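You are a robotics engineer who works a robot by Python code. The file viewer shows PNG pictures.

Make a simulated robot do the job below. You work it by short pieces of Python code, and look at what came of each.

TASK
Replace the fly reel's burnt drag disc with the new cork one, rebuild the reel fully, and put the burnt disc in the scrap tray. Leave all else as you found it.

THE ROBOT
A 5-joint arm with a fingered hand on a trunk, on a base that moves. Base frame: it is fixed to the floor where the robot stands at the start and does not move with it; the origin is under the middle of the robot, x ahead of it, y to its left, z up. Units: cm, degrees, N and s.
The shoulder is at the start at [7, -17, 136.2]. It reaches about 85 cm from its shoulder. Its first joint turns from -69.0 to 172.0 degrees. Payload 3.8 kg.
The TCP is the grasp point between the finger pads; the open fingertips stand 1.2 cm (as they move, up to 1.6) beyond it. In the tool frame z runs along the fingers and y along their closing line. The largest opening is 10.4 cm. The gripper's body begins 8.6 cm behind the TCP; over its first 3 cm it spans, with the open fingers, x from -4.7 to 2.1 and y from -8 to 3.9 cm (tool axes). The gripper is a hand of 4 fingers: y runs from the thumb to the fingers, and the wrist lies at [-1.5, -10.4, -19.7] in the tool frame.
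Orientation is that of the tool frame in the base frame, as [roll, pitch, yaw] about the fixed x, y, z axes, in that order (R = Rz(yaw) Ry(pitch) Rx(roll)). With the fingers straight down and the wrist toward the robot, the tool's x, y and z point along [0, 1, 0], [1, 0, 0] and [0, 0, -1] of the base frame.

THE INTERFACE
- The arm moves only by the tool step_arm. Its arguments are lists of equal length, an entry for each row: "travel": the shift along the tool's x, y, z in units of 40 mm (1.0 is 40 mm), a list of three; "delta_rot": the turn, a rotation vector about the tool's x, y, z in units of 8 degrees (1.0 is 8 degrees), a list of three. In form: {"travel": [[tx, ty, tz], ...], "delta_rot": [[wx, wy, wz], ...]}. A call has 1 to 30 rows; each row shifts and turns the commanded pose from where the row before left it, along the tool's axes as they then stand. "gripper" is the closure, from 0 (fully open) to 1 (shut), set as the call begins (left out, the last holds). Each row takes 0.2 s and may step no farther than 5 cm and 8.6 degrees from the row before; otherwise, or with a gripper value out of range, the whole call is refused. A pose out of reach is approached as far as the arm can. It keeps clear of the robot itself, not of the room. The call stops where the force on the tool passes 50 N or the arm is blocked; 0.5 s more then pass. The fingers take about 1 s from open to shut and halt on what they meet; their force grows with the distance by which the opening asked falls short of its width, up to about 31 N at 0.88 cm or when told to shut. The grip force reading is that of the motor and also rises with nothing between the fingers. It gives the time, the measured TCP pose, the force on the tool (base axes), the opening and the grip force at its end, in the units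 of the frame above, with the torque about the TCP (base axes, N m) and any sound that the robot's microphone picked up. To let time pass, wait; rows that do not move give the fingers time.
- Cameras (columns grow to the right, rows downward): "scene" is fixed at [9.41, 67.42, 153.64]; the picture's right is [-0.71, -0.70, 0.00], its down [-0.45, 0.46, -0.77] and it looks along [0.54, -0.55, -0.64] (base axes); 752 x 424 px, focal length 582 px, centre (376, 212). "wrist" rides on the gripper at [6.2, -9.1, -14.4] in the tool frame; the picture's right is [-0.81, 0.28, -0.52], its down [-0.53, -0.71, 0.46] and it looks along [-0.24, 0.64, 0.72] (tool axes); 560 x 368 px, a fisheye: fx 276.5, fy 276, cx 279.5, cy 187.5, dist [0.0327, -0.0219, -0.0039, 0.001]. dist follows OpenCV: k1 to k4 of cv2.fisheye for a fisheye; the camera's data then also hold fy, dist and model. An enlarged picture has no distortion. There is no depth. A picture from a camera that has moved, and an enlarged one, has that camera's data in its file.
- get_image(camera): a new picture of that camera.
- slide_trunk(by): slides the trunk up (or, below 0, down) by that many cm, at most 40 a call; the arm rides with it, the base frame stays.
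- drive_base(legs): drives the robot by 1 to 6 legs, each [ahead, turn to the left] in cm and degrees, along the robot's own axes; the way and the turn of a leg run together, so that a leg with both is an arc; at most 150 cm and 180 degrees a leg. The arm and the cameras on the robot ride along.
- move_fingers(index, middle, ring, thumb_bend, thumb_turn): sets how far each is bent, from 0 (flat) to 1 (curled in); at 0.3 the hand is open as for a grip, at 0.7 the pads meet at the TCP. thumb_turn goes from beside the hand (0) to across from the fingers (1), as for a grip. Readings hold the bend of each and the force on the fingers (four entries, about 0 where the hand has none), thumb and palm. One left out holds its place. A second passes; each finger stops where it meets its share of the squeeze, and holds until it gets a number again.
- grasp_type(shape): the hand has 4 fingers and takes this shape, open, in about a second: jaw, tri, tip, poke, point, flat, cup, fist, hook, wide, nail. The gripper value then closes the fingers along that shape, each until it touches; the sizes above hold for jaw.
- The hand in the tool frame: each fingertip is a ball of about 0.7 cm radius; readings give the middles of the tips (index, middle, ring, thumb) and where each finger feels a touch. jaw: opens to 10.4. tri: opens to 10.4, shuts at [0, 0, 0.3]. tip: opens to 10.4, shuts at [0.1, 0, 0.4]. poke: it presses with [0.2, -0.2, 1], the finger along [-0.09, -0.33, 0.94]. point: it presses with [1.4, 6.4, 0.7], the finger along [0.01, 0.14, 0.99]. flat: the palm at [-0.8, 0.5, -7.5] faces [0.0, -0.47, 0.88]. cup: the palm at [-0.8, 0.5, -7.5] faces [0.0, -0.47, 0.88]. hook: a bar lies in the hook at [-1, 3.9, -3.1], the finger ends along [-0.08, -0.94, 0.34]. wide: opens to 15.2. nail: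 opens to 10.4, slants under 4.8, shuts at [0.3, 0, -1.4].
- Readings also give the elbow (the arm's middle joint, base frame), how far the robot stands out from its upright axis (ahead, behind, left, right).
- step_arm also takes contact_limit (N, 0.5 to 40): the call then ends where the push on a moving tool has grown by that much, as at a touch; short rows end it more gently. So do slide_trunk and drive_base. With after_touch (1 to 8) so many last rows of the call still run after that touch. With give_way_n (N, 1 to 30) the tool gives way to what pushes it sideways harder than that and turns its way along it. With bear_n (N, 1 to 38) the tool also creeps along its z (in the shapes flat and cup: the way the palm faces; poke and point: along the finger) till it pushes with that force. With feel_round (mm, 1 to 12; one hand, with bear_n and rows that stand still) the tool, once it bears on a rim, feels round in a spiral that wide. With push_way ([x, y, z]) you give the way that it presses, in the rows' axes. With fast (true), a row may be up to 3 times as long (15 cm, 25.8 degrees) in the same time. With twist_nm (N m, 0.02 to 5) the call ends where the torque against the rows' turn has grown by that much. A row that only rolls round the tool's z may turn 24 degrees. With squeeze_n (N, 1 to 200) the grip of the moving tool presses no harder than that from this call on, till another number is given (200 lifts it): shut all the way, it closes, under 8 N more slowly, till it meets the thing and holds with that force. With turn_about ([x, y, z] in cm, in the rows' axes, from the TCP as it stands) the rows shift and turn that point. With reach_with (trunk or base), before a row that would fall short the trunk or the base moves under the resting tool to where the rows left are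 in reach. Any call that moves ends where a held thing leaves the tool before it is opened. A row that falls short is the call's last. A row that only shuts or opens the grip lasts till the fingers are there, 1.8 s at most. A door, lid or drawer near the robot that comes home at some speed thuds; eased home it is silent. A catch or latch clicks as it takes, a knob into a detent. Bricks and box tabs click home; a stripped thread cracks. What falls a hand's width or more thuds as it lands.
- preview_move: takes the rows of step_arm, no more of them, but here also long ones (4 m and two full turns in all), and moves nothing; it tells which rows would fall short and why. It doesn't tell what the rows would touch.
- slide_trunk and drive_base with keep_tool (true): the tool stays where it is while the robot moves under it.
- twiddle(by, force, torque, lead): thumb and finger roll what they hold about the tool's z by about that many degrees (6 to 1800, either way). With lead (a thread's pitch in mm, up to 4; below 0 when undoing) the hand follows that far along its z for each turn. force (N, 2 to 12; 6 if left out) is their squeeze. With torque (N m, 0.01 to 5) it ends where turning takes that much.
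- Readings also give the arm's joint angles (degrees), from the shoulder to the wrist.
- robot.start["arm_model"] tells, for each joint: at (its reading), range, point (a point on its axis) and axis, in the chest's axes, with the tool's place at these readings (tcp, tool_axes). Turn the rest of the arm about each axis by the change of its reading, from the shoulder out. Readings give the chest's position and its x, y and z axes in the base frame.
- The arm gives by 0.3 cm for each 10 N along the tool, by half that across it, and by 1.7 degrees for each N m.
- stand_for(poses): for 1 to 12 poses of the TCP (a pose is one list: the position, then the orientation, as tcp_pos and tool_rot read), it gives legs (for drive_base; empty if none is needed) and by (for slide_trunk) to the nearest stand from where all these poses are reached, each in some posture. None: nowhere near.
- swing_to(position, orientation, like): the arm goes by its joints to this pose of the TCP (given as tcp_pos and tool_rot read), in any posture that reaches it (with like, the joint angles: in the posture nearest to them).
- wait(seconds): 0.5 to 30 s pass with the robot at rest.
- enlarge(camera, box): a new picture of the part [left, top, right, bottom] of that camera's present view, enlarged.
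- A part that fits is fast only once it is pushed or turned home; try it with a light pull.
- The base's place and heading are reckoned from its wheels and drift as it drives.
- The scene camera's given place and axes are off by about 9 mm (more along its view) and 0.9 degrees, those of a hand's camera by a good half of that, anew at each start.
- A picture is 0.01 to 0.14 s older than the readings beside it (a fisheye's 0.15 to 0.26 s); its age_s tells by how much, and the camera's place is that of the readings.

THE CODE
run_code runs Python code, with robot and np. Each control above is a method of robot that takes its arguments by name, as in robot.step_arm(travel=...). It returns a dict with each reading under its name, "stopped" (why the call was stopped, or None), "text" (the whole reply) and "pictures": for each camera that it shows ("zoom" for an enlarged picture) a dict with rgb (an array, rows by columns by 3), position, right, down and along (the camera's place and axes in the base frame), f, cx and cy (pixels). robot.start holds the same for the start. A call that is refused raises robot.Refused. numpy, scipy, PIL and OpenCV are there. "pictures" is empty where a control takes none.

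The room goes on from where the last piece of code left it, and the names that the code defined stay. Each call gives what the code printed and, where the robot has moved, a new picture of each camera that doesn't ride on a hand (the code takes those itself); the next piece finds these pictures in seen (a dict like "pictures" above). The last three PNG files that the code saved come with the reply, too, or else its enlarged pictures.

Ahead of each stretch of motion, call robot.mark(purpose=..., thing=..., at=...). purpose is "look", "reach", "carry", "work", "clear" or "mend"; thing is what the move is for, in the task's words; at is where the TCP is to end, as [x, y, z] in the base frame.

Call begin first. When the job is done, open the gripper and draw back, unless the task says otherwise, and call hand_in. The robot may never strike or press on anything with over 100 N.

Request:
begin()

```text
The code runs in /workdir/runs/start0.
time: 0.0
tcp_pos: [40.33, -27.21, 102.87]
tool_rot: [-180.0, 0.0, 90.0]
contact_force: [0.5, 1.2, 0.0]
torque: [-0.02, 0.0, 0.01]
opening: 10.36
gripper_force: 0.1
shape: jaw
bend: [0.3, 0.3, 0.3, 0.3, 0.97]
finger forces: [0.0, 0.0, 0.1, 0.1, 0.1, 0.0]
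fingertips: [[0.59, 5.75, 0.37], [-1.11, 5.81, 0.34], [-2.77, 5.91, -0.02], [0.04, -5.87, 0.21]]
joint angles: [-53.0, 130.8, 0.0, 136.4, 0.0, -46.4, 130.8]
elbow: [26.42, -42.51, 147.3]
trunk travel left (down, up): [-81.4, 12.6]
robot x, y, heading: [-0.05, 0.19, 0.4]
stands out: [48.0, 27.2, 30.9, 50.7]
chest position: [-0.07, 0.06, 136.03]
chest axes: [[1.0, 0.0, 0.0], [0.0, 1.0, 0.0002], [0.0, -0.0002, 1.0]]
at 0 s; pictures: scene
```

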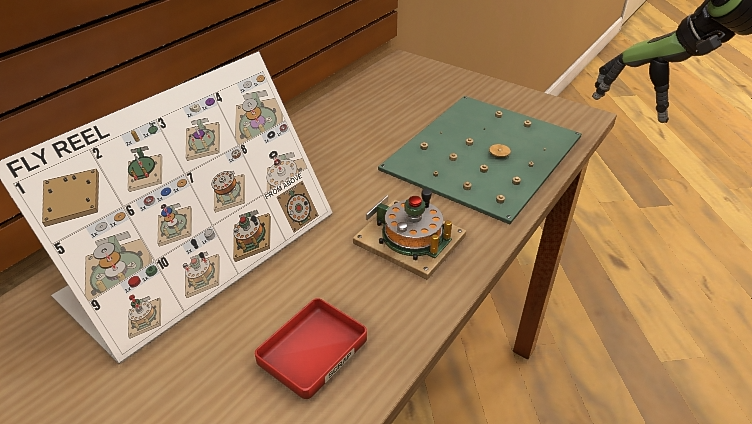

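```python
from PIL import Image
import cv2
print({k:v for k,v in robot.start.items() if k not in('pictures','text')})
def save(p,name):
    Image.fromarray(np.asarray(p['rgb']).astype(np.uint8)).save(name)
r=robot.enlarge(camera='scene',box=[0,40,340,370])
p=r['pictures']['zoom']; print(p['rgb'].shape,{k:v for k,v in p.items() if k!='rgb'})
save(p,'a.png')
r=robot.enlarge(camera='scene',box=[345,175,475,285]);save(r['pictures']['zoom'],'b.png')
r=robot.enlarge(camera='scene',box=[370,85,590,230]);save(r['pictures']['zoom'],'c.png')
```

```text
{'stopped': None, 'time': 0.0, 'tcp_pos': [40.33, -27.21, 102.87], 'tool_rot': [-180.0, 0.0, 90.0], 'contact_force': [0.5, 1.2, 0.0], 'torque': [-0.02, 0.0, 0.01], 'opening': 10.36, 'gripper_force': 0.1, 'shape': 'jaw', 'bend': [0.3, 0.3, 0.3, 0.3, 0.97], 'finger forces': [0.0, 0.0, 0.1, 0.1, 0.1, 0.0], 'fingertips': [[0.59, 5.75, 0.37], [-1.11, 5.81, 0.34], [-2.77, 5.91, -0.02], [0.04, -5.87, 0.21]], 'joint angles': [-53.0, 130.8, 0.0, 136.4, 0.0, -46.4, 130.8], 'elbow': [26.42, -42.51, 147.3], 'trunk travel left (down, up)': [-81.4, 12.6], 'robot x, y, heading': [-0.05, 0.19, 0.4], 'stands out': [48.0, 27.2, 30.9, 50.7], 'chest position': [-0.07, 0.06, 136.03], 'chest axes': [[1.0, 0.0, 0.0], [0.0, 1.0, 0.0002], [0.0, -0.0002, 1.0]], 'arm_model': {'at': [-53.0, 130.79, 0.0, 136.36, 0.0, -46.35, 130.78], 'range': [[-66.0, 170.0], [-23.0, 147.0], [0.0, 0.0], [2.0, 144.0], [0.0, 0.0], [-115.0, 115.0], [-172.0, 172.0]], 'point': [[6.99, -10.01, 0.01], [6.99, -16.93, 0.01], [12.31, -24.64, 4.02], [26.49, -42.63, 11.0], [29.19, -39.21, 2.51], [29.92, -28.65, -13.6], [33.23, -28.65, -17.99]], 'axis': [[0.0, -1.0, 0.0002], [-0.6019, 0.0002, 0.7986], [0.0, 0.0, 0.0], [0.6046, 0.6533, 0.4556], [0.0, 0.0, 0.0], [0.6046, 0.6533, 0.4556], [0.6018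, -0.0001, -0.7986]], 'slides': [False, False, False, False, False, False, False], 'tcp': [40.36, -27.15, -33.33], 'tool_axes': [[-0.0001, 1.0, -0.0002], [1.0, 0.0001, 0.0], [0.0, -0.0002, -1.0]]}}
(424, 752, 3) {'position': array([  9.41,  67.42, 153.64]), 'right': array([-0.7133, -0.7008,  0.    ]), 'down': array([-0.4502,  0.4582, -0.7664]), 'along': array([ 0.5372, -0.5467, -0.6423]), 'f': 748.4, 'cx': 483.1, 'cy': 221.0, 'age_s': 0.089}
at 0 s; pictures: a.png, b.png, c.png
```

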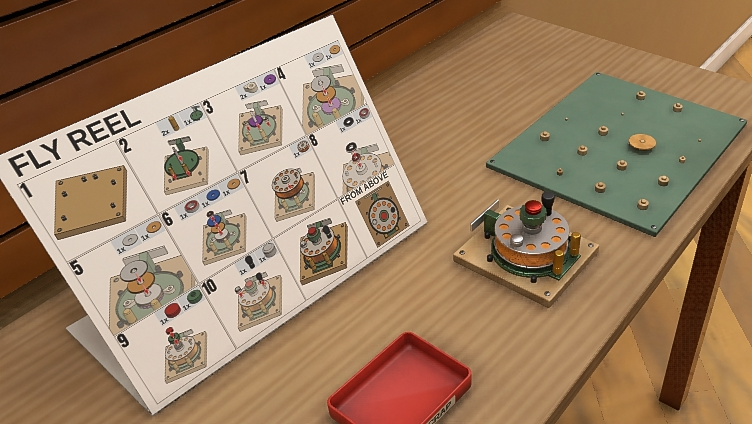

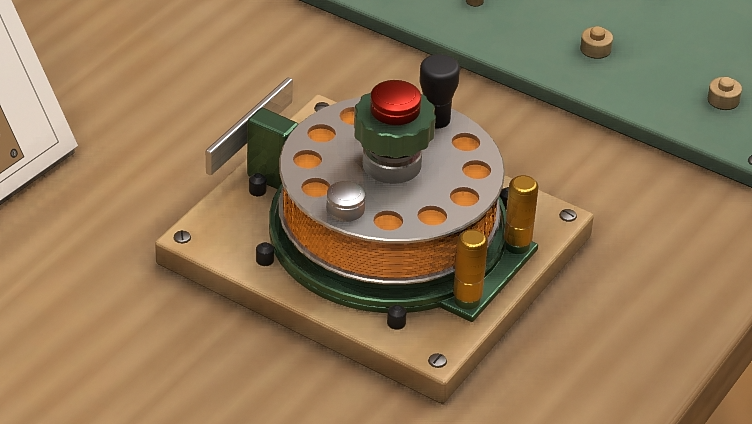

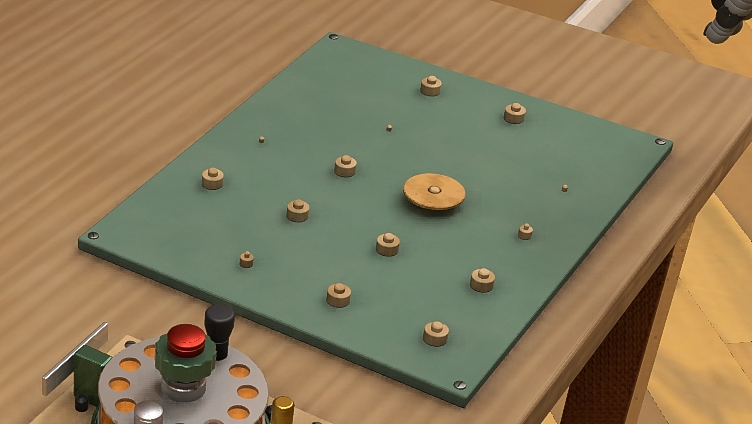

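```python
def zoom(box,name=None,cam='scene'):
    r=robot.enlarge(camera=cam,box=box);p=r['pictures']['zoom']
    if name: save(p,name)
    return p
zoom([85,110,215,200],'a.png');zoom([160,70,300,165],'b.png');zoom([60,205,190,305],'c.png')
```

```text
at 0 s; pictures: a.png, b.png, c.png
```

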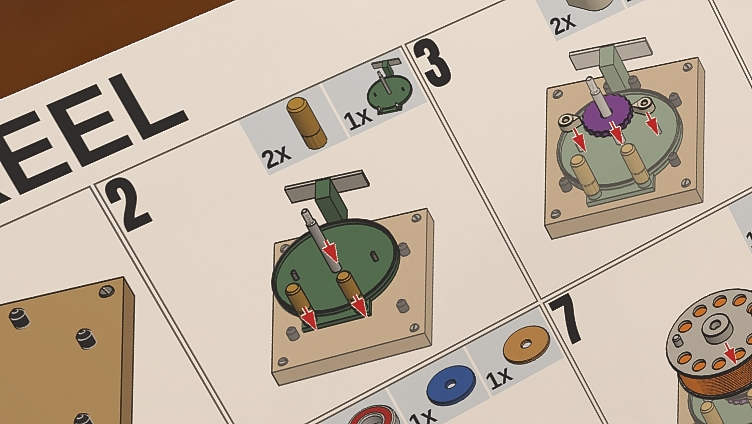

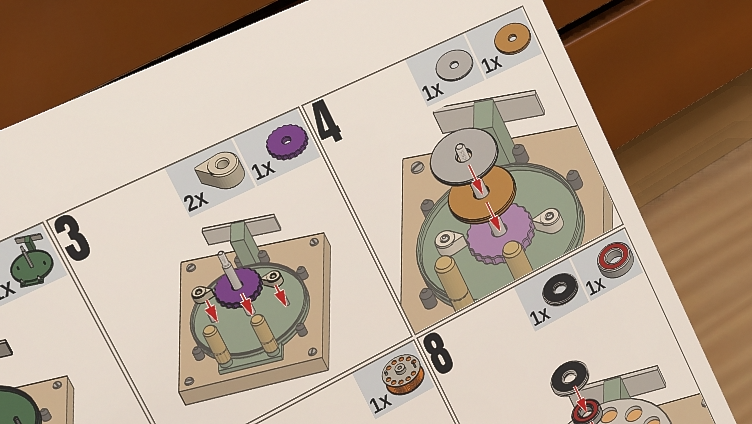

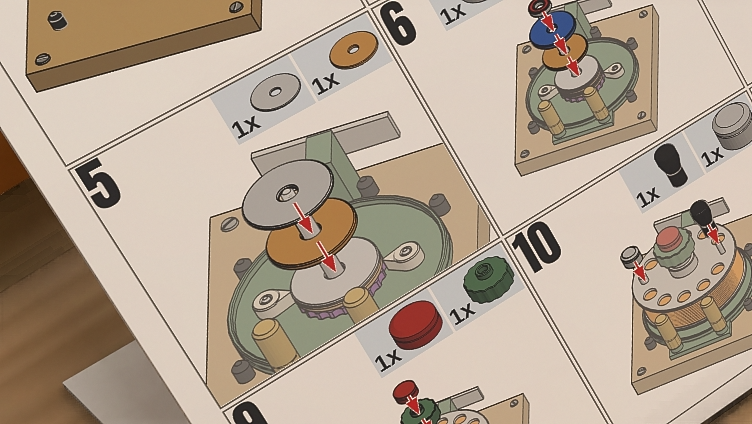

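```python
zoom([125,180,250,255],'a.png');zoom([200,120,325,215],'b.png');zoom([100,255,225,345],'c.png')
```

```text
at 0 s; pictures: a.png, b.png, c.png
```

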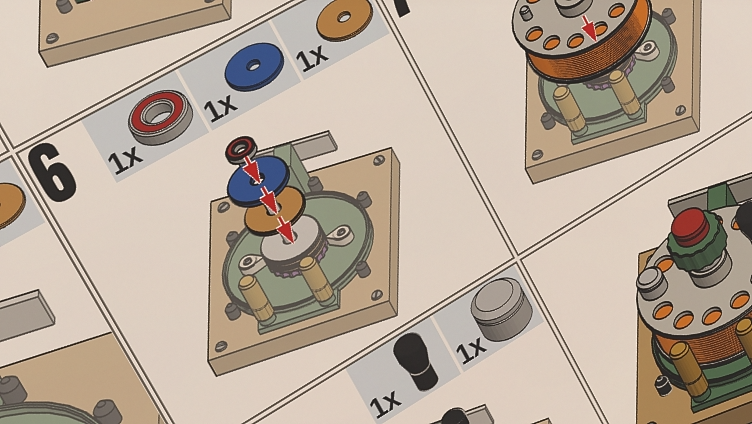

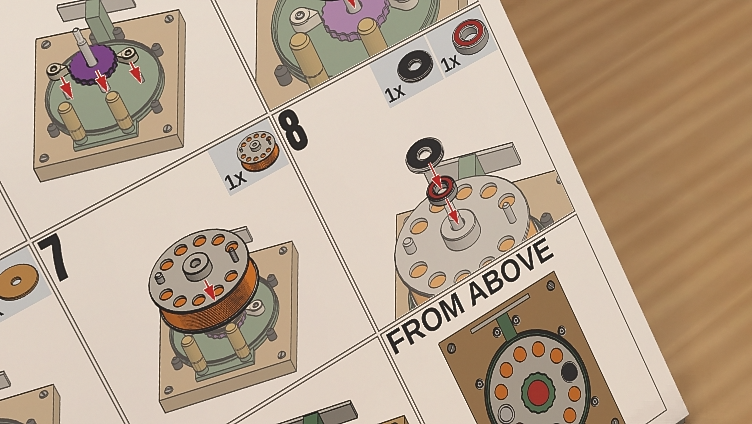

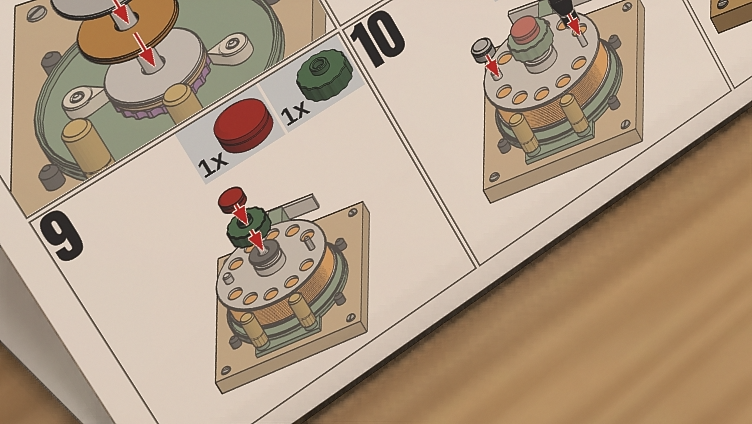

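```python
zoom([385,180,445,230],'a.png');zoom([410,130,520,200],'b.png');zoom([460,100,560,170],'c.png')
```

```text
at 0 s; pictures: a.png, b.png, c.png
```

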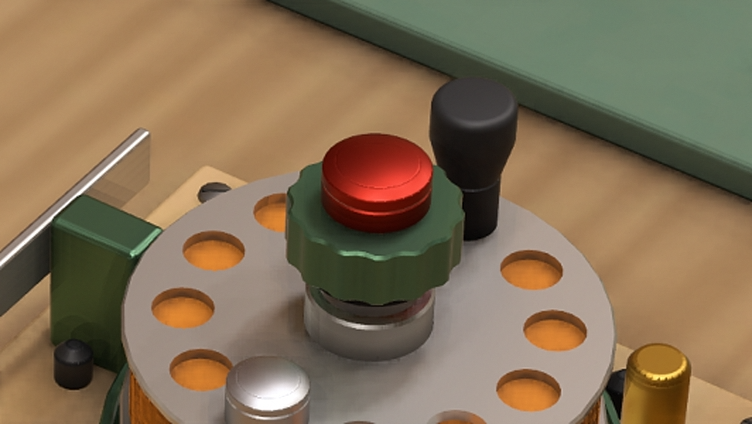

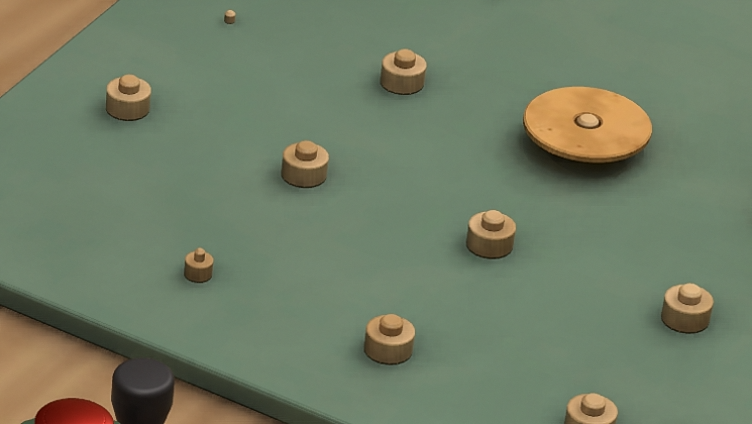

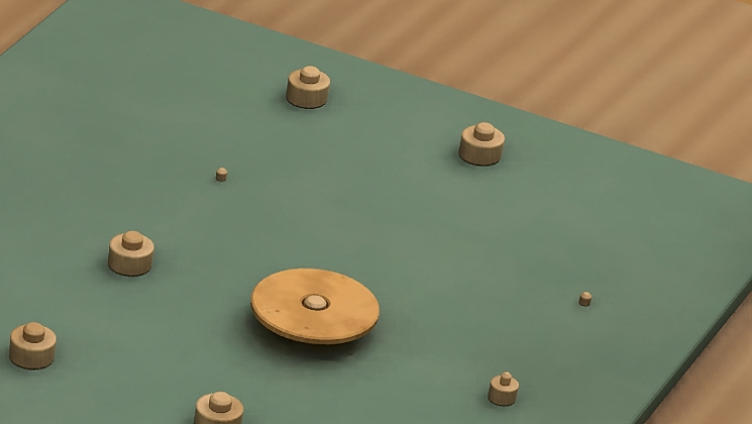

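```python
r=robot.get_image(camera='wrist');p=r['pictures']['wrist'];print({k:v for k,v in p.items() if k!='rgb'});save(p,'a.png')
zoom([240,290,380,405],'b.png');zoom([570,0,752,135],'c.png')
```

```text
{'position': array([ 31.36, -20.82, 117.02]), 'right': array([ 0.2757, -0.8102,  0.5173]), 'down': array([-0.7132, -0.5331, -0.4551]), 'along': array([ 0.6445, -0.2434, -0.7248]), 'f': 276.5, 'cx': 279.5, 'cy': 187.5, 'fy': 276.0, 'dist': array([ 0.0327, -0.0219, -0.0039,  0.001 ]), 'model': 'fisheye', 'age_s': 0.177}
at 0 s; pictures: a.png, b.png, c.png
```

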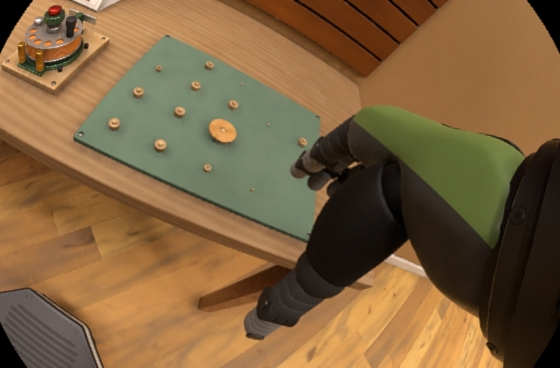

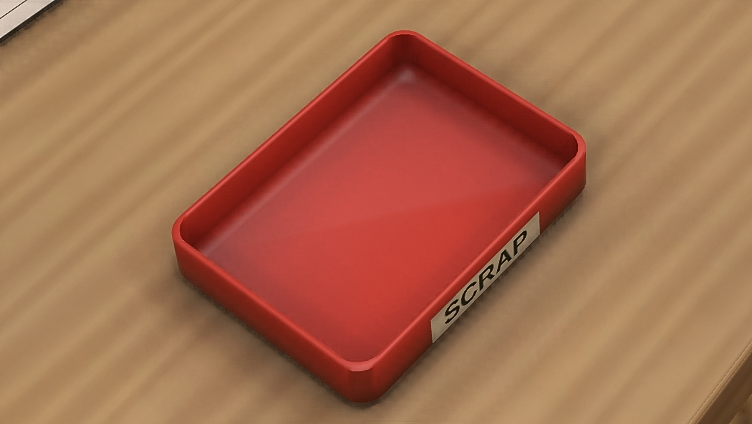

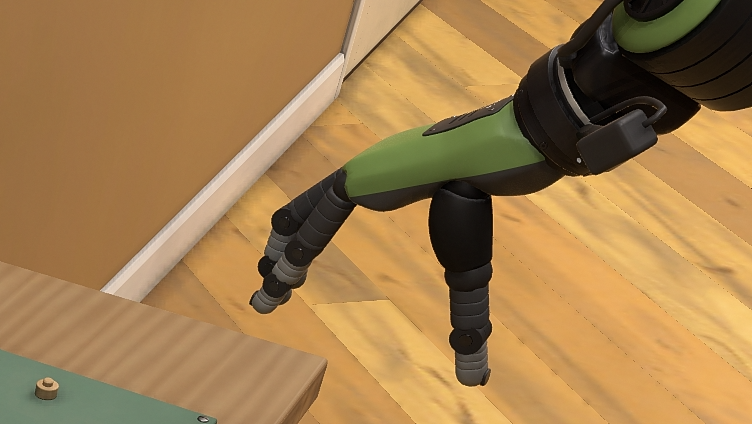

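```python
from scipy.spatial.transform import Rotation as Rot
import pickle
PICS={}
def Z(box,key,cam='scene',name=None):
    p=zoom(box,name,cam); p=dict(p); p['cam']=cam
    p['tcp']=np.array(LAST['tcp_pos'],float); p['rot']=np.array(LAST['tool_rot'],float)
    PICS[key]=p
    return p
LAST=robot.start
r=robot.enlarge(camera='wrist',box=[0,0,130,100]); print(r.keys()); print(r['text'])
for k,b,n in (('w0a',[0,0,130,100],'a.png'),('w0b',[60,25,250,185],'b.png'),('w0c',[170,70,350,250],'c.png')):
    p=Z(b,k,'wrist',n); print(p['rgb'].shape,{k:v for k,v in p.items() if k!='rgb'})
```

```text
dict_keys(['stopped', 'text', '1.14 times; it has an f, cx and cy of its own', 'pictures'])
1.14 times; it has an f, cx and cy of its own
(560, 560, 3) {'position': array([ 31.36, -20.82, 117.02]), 'right': array([ 0.2757, -0.8102,  0.5173]), 'down': array([-0.7132, -0.5331, -0.4551]), 'along': array([ 0.6445, -0.2434, -0.7248]), 'f': 314.1, 'cx': 673.4, 'cy': 673.4, 'age_s': 0.177, 'cam': 'wrist', 'tcp': array([ 40.33, -27.21, 102.87]), 'rot': array([-180.,    0.,   90.])}
(560, 560, 3) {'position': array([ 31.36, -20.82, 117.02]), 'right': array([ 0.2757, -0.8102,  0.5173]), 'down': array([-0.7132, -0.5331, -0.4551]), 'along': array([ 0.6445, -0.2434, -0.7248]), 'f': 513.8, 'cx': 614.9, 'cy': 510.2, 'age_s': 0.177, 'cam': 'wrist', 'tcp': array([ 40.33, -27.21, 102.87]), 'rot': array([-180.,    0.,   90.])}
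(560, 560, 3) {'position': array([ 31.36, -20.82, 117.02]), 'right': array([ 0.2757, -0.8102,  0.5173]), 'down': array([-0.7132, -0.5331, -0.4551]), 'along': array([ 0.6445, -0.2434, -0.7248]), 'f': 779.0, 'cx': 344.8, 'cy': 371.0, 'age_s': 0.177, 'cam': 'wrist', 'tcp': array([ 40.33, -27.21, 102.87]), 'rot': array([-180.,    0.,   90.])}
at 0 s; pictures: a.png, b.png, c.png
```

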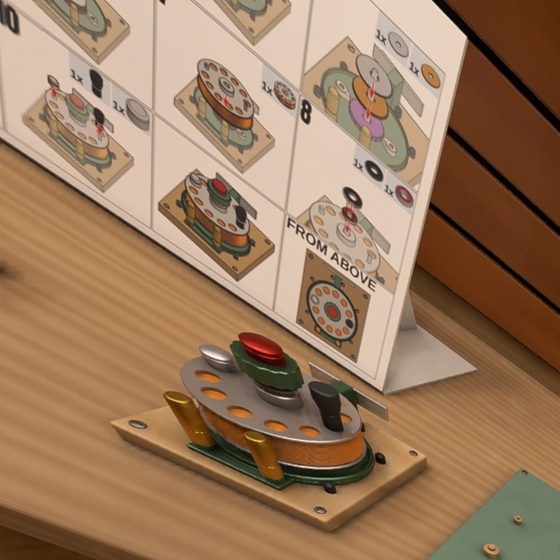

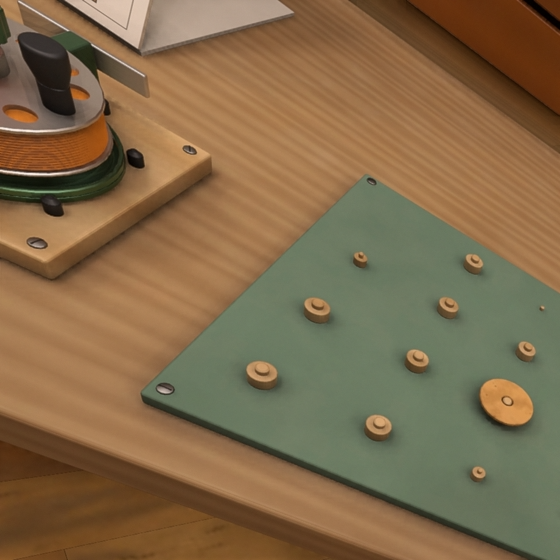

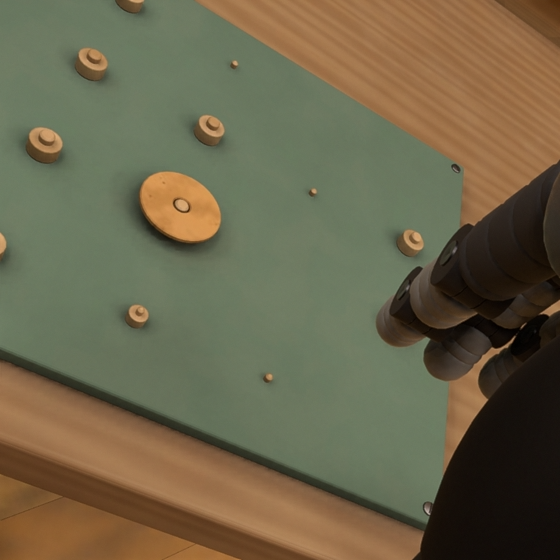

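```python
Z([370,85,590,230],'s_mat');Z([345,175,475,285],'s_reel');Z([240,290,380,405],'s_tray')
def ray(p,u,v):
    if isinstance(p,str): p=PICS[p]
    d=np.array(p['right'])*(u-p['cx'])/p['f']+np.array(p['down'])*(v-p['cy'])/p['f']+np.array(p['along'])
    return np.array(p['position'],float),d/np.linalg.norm(d)
def tri(obs):
    A=np.zeros((3,3));b=np.zeros(3);rs=[]
    for k,u,v in obs:
        o,d=ray(k,u,v);M=np.eye(3)-np.outer(d,d);A+=M;b+=M@o;rs.append((o,M))
    X=np.linalg.solve(A,b)
    return X,[np.linalg.norm(M@(X-o)) for o,M in rs]
def onz(k,u,v,z):
    o,d=ray(k,u,v);return o+d*(z-o[2])/d[2]
OBS={
'm_nl':[('s_mat',460,384),('w0b',165,388)],
'm_fl':[('s_mat',93,235),('w0b',371,181)],
'm_fr':[('s_mat',333,36),('w0c',456,168)],
'm_nr':[('s_mat',660,141),('w0c',428,509)],
'new':[('s_mat',434,188),('w0c',181.5,205),('w0b',507.5,401)],
'p1':[('s_mat',436,326),('w0b',262,369)],
'p2':[('s_mat',339,287),('w0b',317,304)],
'p3':[('s_mat',483,272),('w0b',379,422)],
'p4':[('s_mat',388,236),('w0b',418,355)],
'p5':[('s_mat',298,203),('w0b',449,302)],
'p6':[('s_mat',213,171),('w0b',475,259)],
'p7':[('s_mat',346,158),('w0c',212,124)],
'p8':[('s_mat',431,78),('w0c',415,237)],
's1':[('s_mat',247,253),('w0b',361,255)],
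's2':[('s_mat',526,225),('w0c',140,310)],
't1':[('s_mat',262,138),('w0c',235,63)],
't2':[('s_mat',389,126),('w0c',313,190)],
't3':[('s_mat',565,186),('w0c',269,376)],
'b_nl':[('s_reel',437,360),('w0a',137,424)],
'b_nr':[('s_reel',568,214),('w0a',320,510),('w0b',37,242)],
'b_fr':[('s_reel',321,106),('w0b',189,149)],
'cap':[('s_reel',396,96),('w0a',261,344)],
'handle':[('s_reel',439,65),('w0a',323,388)],
'cw':[('s_reel',346,193),('w0a',217,353)],
'g1':[('s_reel',472,237),('w0a',178,396)],
'g2':[('s_reel',523,183),('w0a',256,438)],
}
for k,o in OBS.items():
    X,e=tri(o);print(k,X.round(2),np.round(e,2))
```

```text
m_nl [47.29 -4.39 87.42] [0.07 0.07]
m_fl [73.53  0.13 87.58] [0.04 0.04]
m_fr [ 79.05 -32.87  87.62] [0.18 0.18]
m_nr [ 52.96 -37.63  87.21] [0.13 0.13]
new [ 59.94 -19.28  88.52] [0.03 0.02 0.02]
p1 [51.01 -6.99 88.31] [0.06 0.06]
p2 [57.64 -5.84 88.41] [0.07 0.07]
p3 [ 52.13 -13.68  88.36] [0.02 0.02]
p4 [ 58.79 -12.53  88.46] [0.01 0.01]
p5 [ 65.43 -11.37  88.48] [0. 0.]
p6 [ 72.06 -10.28  88.51] [0. 0.]
p7 [ 66.53 -18.1   88.47] [0. 0.]
p8 [ 68.82 -31.44  88.51] [0.11 0.11]
s1 [64.3  -4.74 88.27] [0.05 0.05]
s2 [ 53.28 -20.42  88.16] [0.04 0.04]
t1 [ 73.16 -16.96  87.81] [0.1 0.1]
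t2 [ 67.66 -24.74  87.79] [0.12 0.12]
t3 [ 54.4  -27.15  87.6 ] [0.11 0.11]
b_nl [48.89 15.87 87.86] [0.2 0.2]
b_nr [50.71  5.02 87.84] [0.15 0.1  0.05]
b_fr [63.52  7.24 87.96] [0.12 0.12]
cap [55.57 11.45 95.43] [0.13 0.13]
handle [56.21  7.95 94.77] [0.12 0.12]
cw [55.01 14.96 92.61] [0.16 0.16]
g1 [50.14 12.64 91.79] [0.15 0.15]
g2 [50.82  8.47 91.67] [0.18 0.18]
at 0 s; pictures: 021_zoom.png, 022_zoom.png, 023_zoom.png
```

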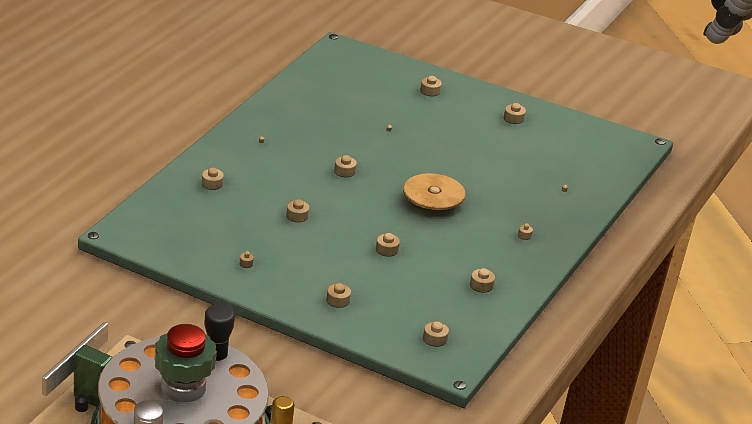

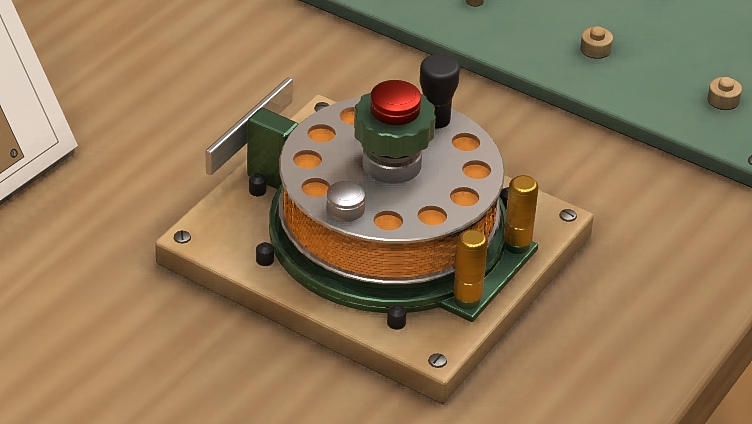

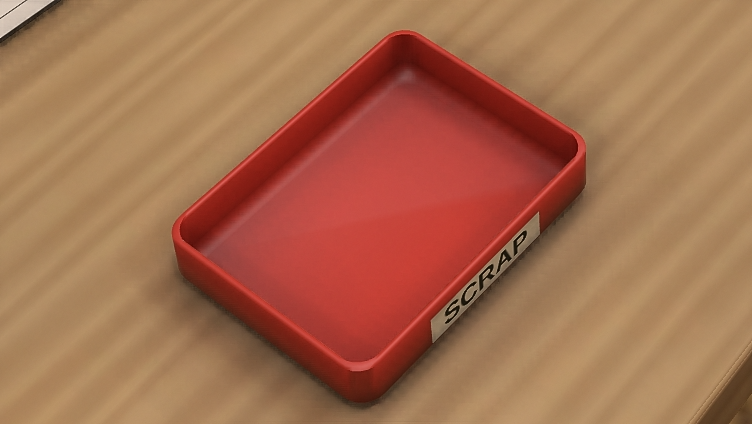

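```python
from scipy.optimize import least_squares
AM=robot.start['arm_model']
ACT=[0,1,3,5,6]
Q0=np.array(AM['at']);RNG=np.array(AM['range'])
def fk(q,chest=(-0.07,0.06,136.03),full=False):
    R=np.eye(3);t=np.zeros(3);pts=[]
    for i in ACT:
        a=np.array(AM['axis'][i]);a/=np.linalg.norm(a);p=np.array(AM['point'][i])
        pts.append(R@p+t+chest)
        Ri=Rot.from_rotvec(a*np.radians(q[i]-Q0[i])).as_matrix()
        t=R@(p-Ri@p)+t;R=R@Ri
    P=R@np.array(AM['tcp'])+t+np.array(chest)
    RR=R@np.array(AM['tool_axes']).T
    return (P,RR,pts) if full else (P,RR)
def RM(rpy): return Rot.from_euler('xyz',rpy,degrees=True).as_matrix()
def ik(P,R,q0=None,h0=136.,cxy=(-0.07,0.06)):
    q0=Q0.copy() if q0 is None else np.array(q0,float)
    def f(x):
        q=np.zeros(7);q[ACT]=x[:5]
        p,r=fk(q,(cxy[0],cxy[1],x[5]))
        return np.r_[p-P,Rot.from_matrix(r@R.T).as_rotvec()*30]
    lo=np.r_[RNG[ACT,0],55];hi=np.r_[RNG[ACT,1],148.6]
    s=least_squares(f,np.clip(np.r_[q0[ACT],h0],lo+.01,hi-.01),bounds=(lo,hi))
    q=np.zeros(7);q[ACT]=s.x[:5]
    return q,s.x[5],np.linalg.norm(s.fun)
print(onz('s_tray',380,210,87).round(1))
for name,P in (('reel',[55.6,11.45,92]),('p1',[51,-7,89]),('p4',[58.8,-12.5,89]),('new',[60,-19.3,89]),('p6',[72,-10.3,89]),('p8',[68.8,-31.4,89]),('tray',[54,35,89])):
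    print(name)
    for yaw in (45,60,75,90,105,120,135,150,165,180):
        q,h,e=ik(np.array(P,float),RM([180,0,yaw]))
        print('   ',yaw,q[ACT].round(0),round(h,1),round(e,2))
```

```text
[51.1 38.  87. ]
reel
    45 [-32. 147. 144. -38. 172.] 111.6 37.42
    60 [-25. 147. 144. -30. 172.] 108.2 34.43
    75 [-17. 147. 143. -21. 169.] 104.4 32.53
    90 [-11. 147. 142. -15. 160.] 101.9 31.28
    105 [ -7. 147. 141.  -8. 151.] 100.1 30.63
    120 [ -4. 147. 140.  -2. 141.] 99.2 30.63
    135 [ -4. 140. 142.   1. 124.] 100.2 31.12
    150 [ -5. 133. 142.   5. 108.] 101.6 31.73
    165 [ -7. 130. 141.  10.  93.] 102.9 32.56
    180 [-10. 129. 140.  16.  79.] 104.2 33.61
p1
    45 [-48. 147. 140. -50. 172.] 116.4 22.69
    60 [-42. 147. 140. -43. 172.] 113.7 18.93
    75 [-34. 147. 139. -34. 163.] 109.9 16.53
    90 [-26. 147. 138. -23. 153.] 106.0 14.56
    105 [-18. 147. 136. -11. 144.] 102.2 13.24
    120 [-13. 147. 133.   1. 134.] 99.3 12.82
    135 [-10. 147. 131.  10. 123.] 97.9 13.42
    150 [-12. 142. 130.  17. 108.] 99.3 14.58
    165 [-14. 139. 128.  23.  92.] 100.9 15.84
    180 [-17. 139. 126.  31.  78.] 102.4 17.14
p4
    45 [-48. 147. 125. -38. 172.] 116.3 21.61
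    60 [-43. 147. 125. -31. 172.] 113.4 17.8
    75 [-36. 147. 124. -23. 162.] 109.3 15.42
    90 [-29. 147. 123. -13. 152.] 105.1 13.62
    105 [-23. 147. 121.  -2. 142.] 101.3 12.67
    120 [-19. 147. 119.   8. 132.] 98.7 12.77
    135 [-17. 147. 116.  17. 120.] 97.5 13.84
    150 [-17. 147. 114.  25. 107.] 97.7 15.43
    165 [-19. 146. 112.  33.  92.] 99.2 17.05
    180 [-23. 147. 109.  41.  77.] 100.8 18.38
new
    45 [-54. 147. 116. -35. 172.] 119.1 18.12
    60 [-50. 147. 116. -28. 172.] 116.5 13.95
    75 [-42. 147. 116. -21. 161.] 112.1 11.37
    90 [-35. 147. 115. -10. 150.] 107.4 9.4
    105 [-28. 147. 112.   3. 140.] 102.6 8.39
    120 [-23. 147. 109.  14. 129.] 99.0 8.67
    135 [-21. 147. 106.  24. 118.] 97.3 10.09
    150 [-22. 147. 104.  33. 105.] 97.4 11.97
    165 [-24. 147. 101.  41.  90.] 98.7 13.74
    180 [-28. 147.  98.  49.  74.] 100.6 15.07
p6
    45 [-41. 147. 111. -20. 172.] 109.1 28.17
    60 [-37. 147. 111. -14. 172.] 106.1 25.08
    75 [-32. 147. 111.  -8. 164.] 102.8 23.4
    90 [-27. 147. 110.  -2. 153.] 100.0 22.48
    105 [-24. 147. 110.   4. 143.] 98.1 22.39
    120 [-22. 147. 109.  11. 132.] 96.9 23.08
    135 [-21. 147. 108.  17. 120.] 96.7 24.37
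    150 [-21. 147. 106.  24. 106.] 97.2 25.95
    165 [-23. 147. 104.  31.  91.] 98.5 27.51
    180 [-26. 147. 102.  39.  75.] 100.2 28.81
p8
    45 [-60. 147.  88. -13. 172.] 118.2 15.31
    60 [-57. 147.  87.  -7. 172.] 115.6 10.82
    75 [-50. 147.  87.   0. 160.] 110.4 8.37
    90 [-43. 147.  86.  11. 148.] 104.6 6.96
    105 [-37. 147.  83.  22. 137.] 99.7 7.14
    120 [-34. 147.  81.  31. 126.] 96.9 8.81
    135 [-33. 147.  80.  39. 113.] 96.1 11.12
    150 [-34. 147.  78.  46.  99.] 96.6 13.39
    165 [-36. 147.  76.  54.  84.] 98.0 15.23
    180 [-40. 147.  73.  62.  68.] 100.0 16.48
tray
    45 [-21. 147. 144. -22. 172.] 104.1 56.75
    60 [-14. 147. 144. -15. 172.] 100.5 54.3
    75 [ -6. 147. 144.  -8. 172.] 96.9 52.58
    90 [  0. 147. 144.  -3. 169.] 94.1 51.65
    105 [  3. 147. 144.   1. 159.] 93.2 51.23
    120 [  4. 140. 144.   4. 144.] 93.4 51.18
    135 [  3. 131. 144.   7. 127.] 94.5 51.19
    150 [  0. 125. 144.  11. 111.] 95.9 51.35
    165 [ -2. 121. 144.  14.  96.] 97.4 51.71
    180 [ -5. 119. 144.  18.  82.] 98.8 52.32
at 0 s; pictures: none, as the robot has not moved
```

```python
print(fk(Q0))
def fkv(Q):
    # vectorised, chest at origin; Q n x5
    n=len(Q);R=np.tile(np.eye(3),(n,1,1));t=np.zeros((n,3));pts=[]
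    for j,i in enumerate(ACT):
        a=np.array(AM['axis'][i]);a/=np.linalg.norm(a);p=np.array(AM['point'][i])
        pts.append(R@p+t)
        Ri=Rot.from_rotvec(np.outer(np.radians(Q[:,j]-Q0[i]),a)).as_matrix()
        t=np.einsum('nij,nj->ni',R,p-Ri@p)+t;R=R@Ri
    return R@np.array(AM['tcp'])+t,R@np.array(AM['tool_axes']).T,pts
rng=np.random.default_rng(0)
keep=[]
for it in range(8):
    Q=rng.uniform(RNG[ACT,0],RNG[ACT,1],(200000,5))
    P,R,_=fkv(Q)
    m=R[:,2,2]<-np.cos(np.radians(5))
    keep.append(np.c_[Q[m],P[m],np.degrees(np.arctan2(R[m,1,0],R[m,0,0]))])
K=np.vstack(keep);print(K.shape)
try:
    import matplotlib;matplotlib.use('Agg');import matplotlib.pyplot as plt
    fig,ax=plt.subplots(1,3,figsize=(18,6))
    for a,c,t in zip(ax,(K[:,7],K[:,8],K[:,1]),('z','yaw','j2')):
        s=a.scatter(K[:,5],K[:,6],c=c,s=6,cmap='jet');plt.colorbar(s,ax=a);a.set_title(t);a.grid();a.set_aspect('equal')
    plt.tight_layout();plt.savefig('a.png')
except Exception as e: print(e)
for poses in ([[55.6,11.45,92,180,0,90]],[[55.6,11.45,92,180,0,135]],[[60,-19.3,89,180,0,90]],[[55.6,11.45,92,180,0,90],[60,-19.3,89,180,0,90]]):
    print(robot.stand_for(poses=poses)['text'])
```

```text
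(array([ 40.29, -27.09, 102.7 ]), array([[-1.e-04,  1.e+00,  0.e+00],
       [ 1.e+00,  1.e-04, -2.e-04],
       [-2.e-04,  0.e+00, -1.e+00]]))
(2539, 9)
No module named 'matplotlib'
legs: [[0.0, 71.6], [23.72, 0.0], [0.0, -56.6]]
by: 0.0
legs: [[0.0, -90.0], [-7.5, 0.0], [0.0, 120.0]]
by: -20.0
legs: [[0.0, -90.0], [-7.5, 0.0], [0.0, 105.0]]
by: -10.0
legs: None
by: None
at 0 s; pictures: scene
```

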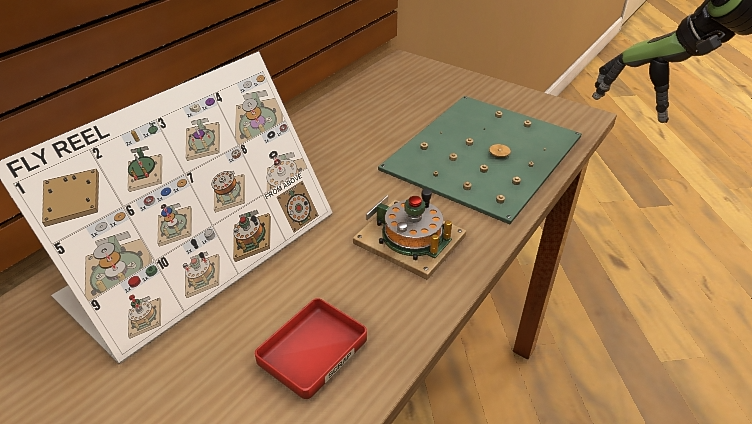

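```python
def scat(K,cols,names,name,lim=(-60,90,-100,50),S=4):
    ims=[]
    for c,t in zip(cols,names):
        W=int((lim[3]-lim[2])*S);H=int((lim[1]-lim[0])*S)
        im=np.full((H,W,3),255,np.uint8)
        px=lambda x,y:(int((lim[3]-y)*S),int((lim[1]-x)*S))
        for x in range(lim[0],lim[1],10):
            cv2.line(im,px(x,lim[2]),px(x,lim[3]),(200,200,200));cv2.putText(im,str(x),px(x,lim[3]),0,.35,(0,0,0))
        for y in range(lim[2],lim[3],10):
            cv2.line(im,px(lim[0],y),px(lim[1],y),(200,200,200));cv2.putText(im,str(y),px(lim[0]+1,y),0,.35,(0,0,0))
        lo,hi=c.min(),c.max()
        col=cv2.applyColorMap(((c-lo)/(hi-lo)*255).astype(np.uint8)[:,None],cv2.COLORMAP_JET)[:,0,::-1]
        for k,cc in zip(K,col): cv2.circle(im,px(k[0],k[1]),2,tuple(int(v) for v in cc),-1)
        cv2.putText(im,f'{t} blue {lo:.0f} red {hi:.0f}',(60,20),0,.6,(0,0,0),2)
        ims.append(im)
    Image.fromarray(np.hstack(ims)).save(name)
scat(K[:,5:7],(K[:,7],K[:,8],K[:,1]),('z','yaw','j2'),'a.png')
scat(K[:,5:7],(K[:,0],K[:,2],K[:,3]),('j1','j4','j6'),'b.png')
```

```text
at 0 s; pictures: a.png, b.png
```

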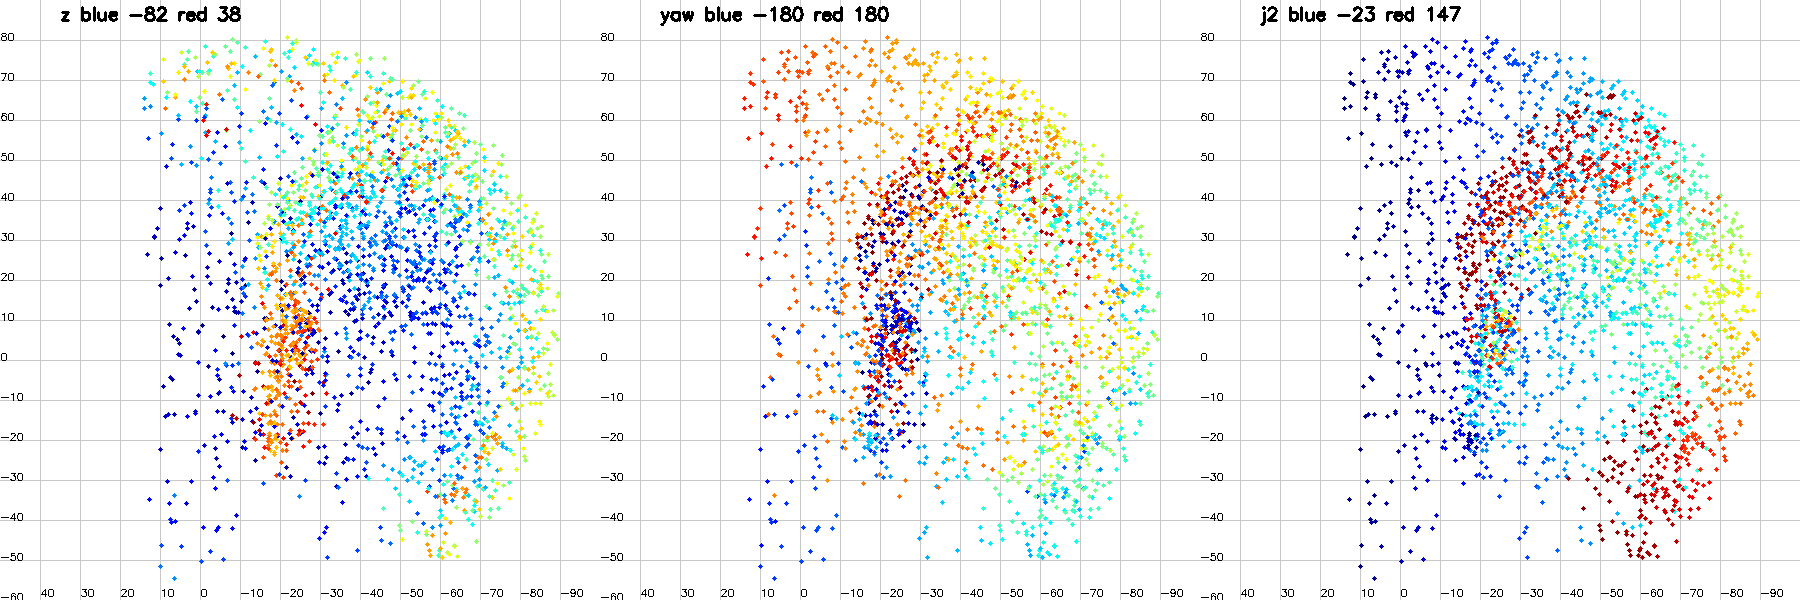

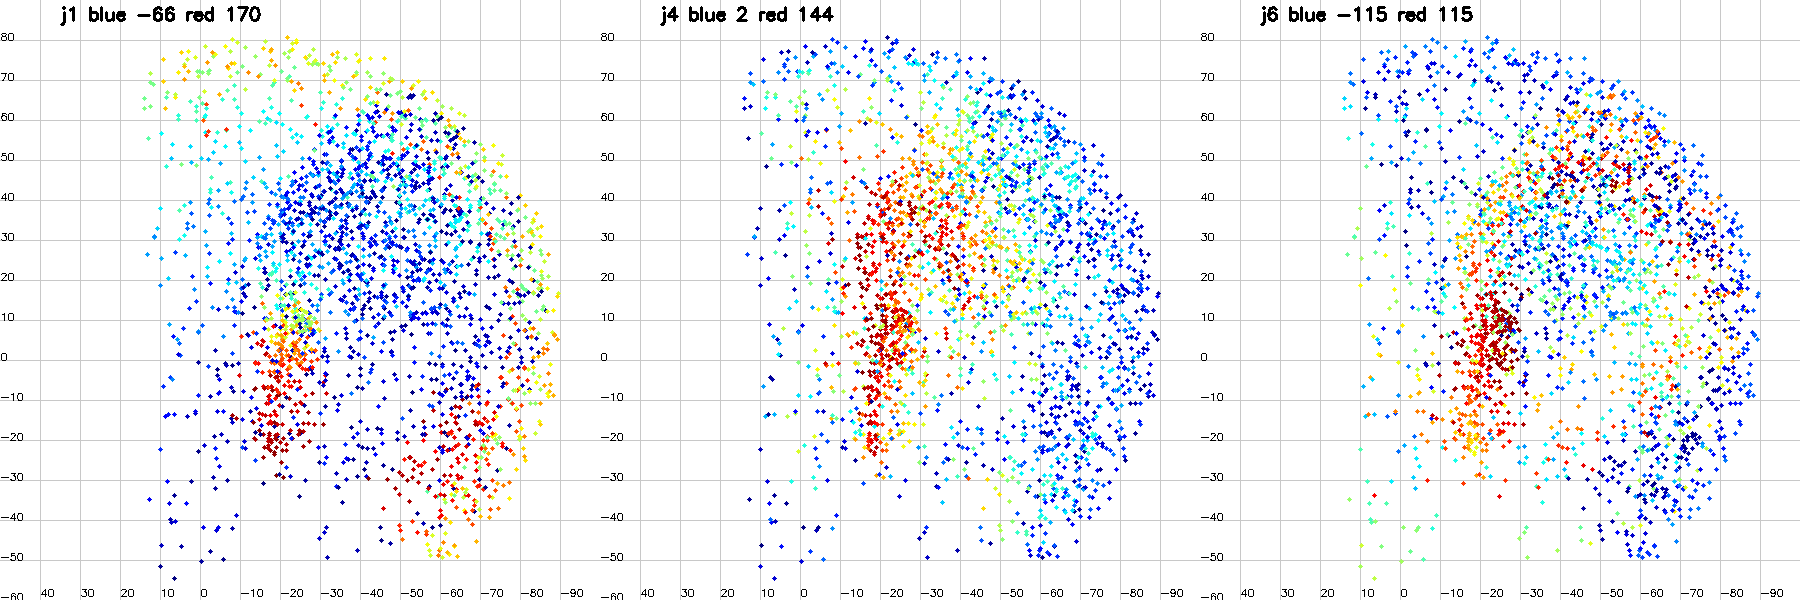

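```python
p=Z([478,136,520,166],'s_new',name='a.png');print(p['f'],p['rgb'].shape)
p=Z([205,112,241,148],'w0new','wrist',name='b.png');print(p['f'])
p=Z([15,0,95,80],'w0reel','wrist',name='c.png');print(p['f'])
```

```text
8232.2 (424, 752, 3)
2089.0
337.2
at 0 s; pictures: a.png, b.png, c.png
```

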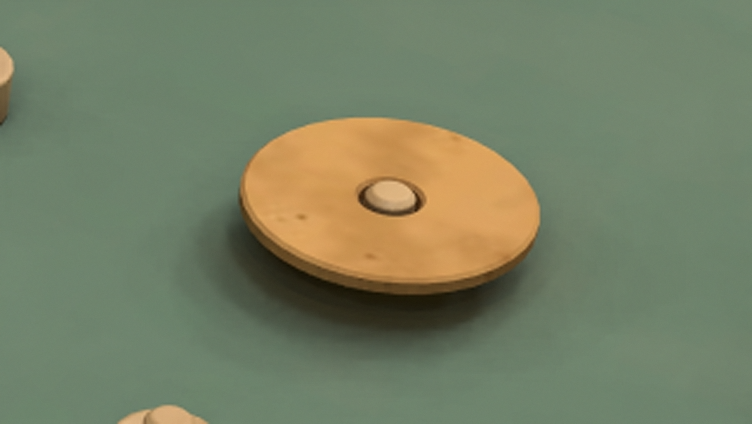

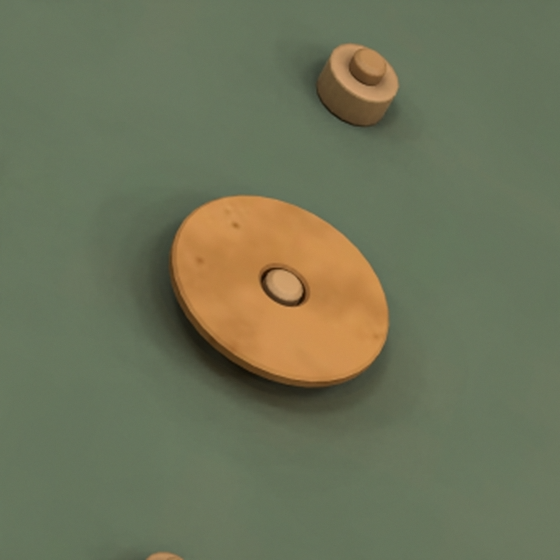

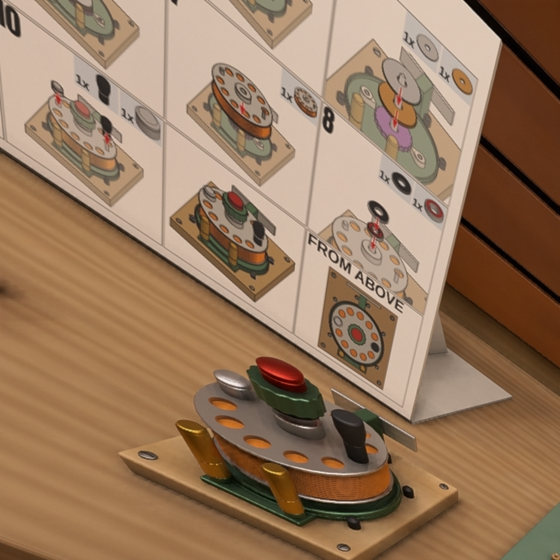

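```python
p=Z([396,188,432,224],'s_top',name='a.png');print(p['f'])
im=Image.open('a.png').crop((150,0,600,424)).resize((1125,1060),Image.BICUBIC);im.save('a.png')
p=Z([376,196,452,258],'s_sp',name='b.png');print(p['f'])
def proj(p,X):
    if isinstance(p,str): p=PICS[p]
    d=np.asarray(X,float)-np.array(p['position'])
    z=d@np.array(p['along'])
    return np.stack([p['cx']+p['f']*(d@np.array(p['right']))/z,p['cy']+p['f']*(d@np.array(p['down']))/z],-1)
def circ(c,r,n=72):
    a=np.linspace(0,2*np.pi,n);return np.c_[c[0]+r*np.cos(a),c[1]+r*np.sin(a),np.full(n,c[2])]
def fitc(k,pts,z):
    P=np.array([onz(k,u,v,z)[:2] for u,v in pts])
    s=least_squares(lambda x:np.hypot(*(P-x[:2]).T)-x[2],[*P.mean(0),1]);return s.x,np.abs(s.fun).max()
print(fitc('s_new',[(242,190),(390,118),(540,208),(400,282),(290,252),(500,150)],88.5))
print(fitc('s_new',[(358,194),(390,177),(427,198),(392,216)],88.5))
print(fitc('s_new',[(366,194),(390,181),(417,198),(392,210)],88.5))
```

```text
6860.1
3983.3
(array([ 59.72408108, -19.08948983,   2.09383729]), np.float64(0.040375020150496876))
(array([ 59.73823068, -19.13918827,   0.48873731]), np.float64(0.007424734595499638))
(array([ 59.76463282, -19.15099627,   0.36182194]), np.float64(0.0064970304231835585))
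at 0 s; pictures: a.png, b.png
```

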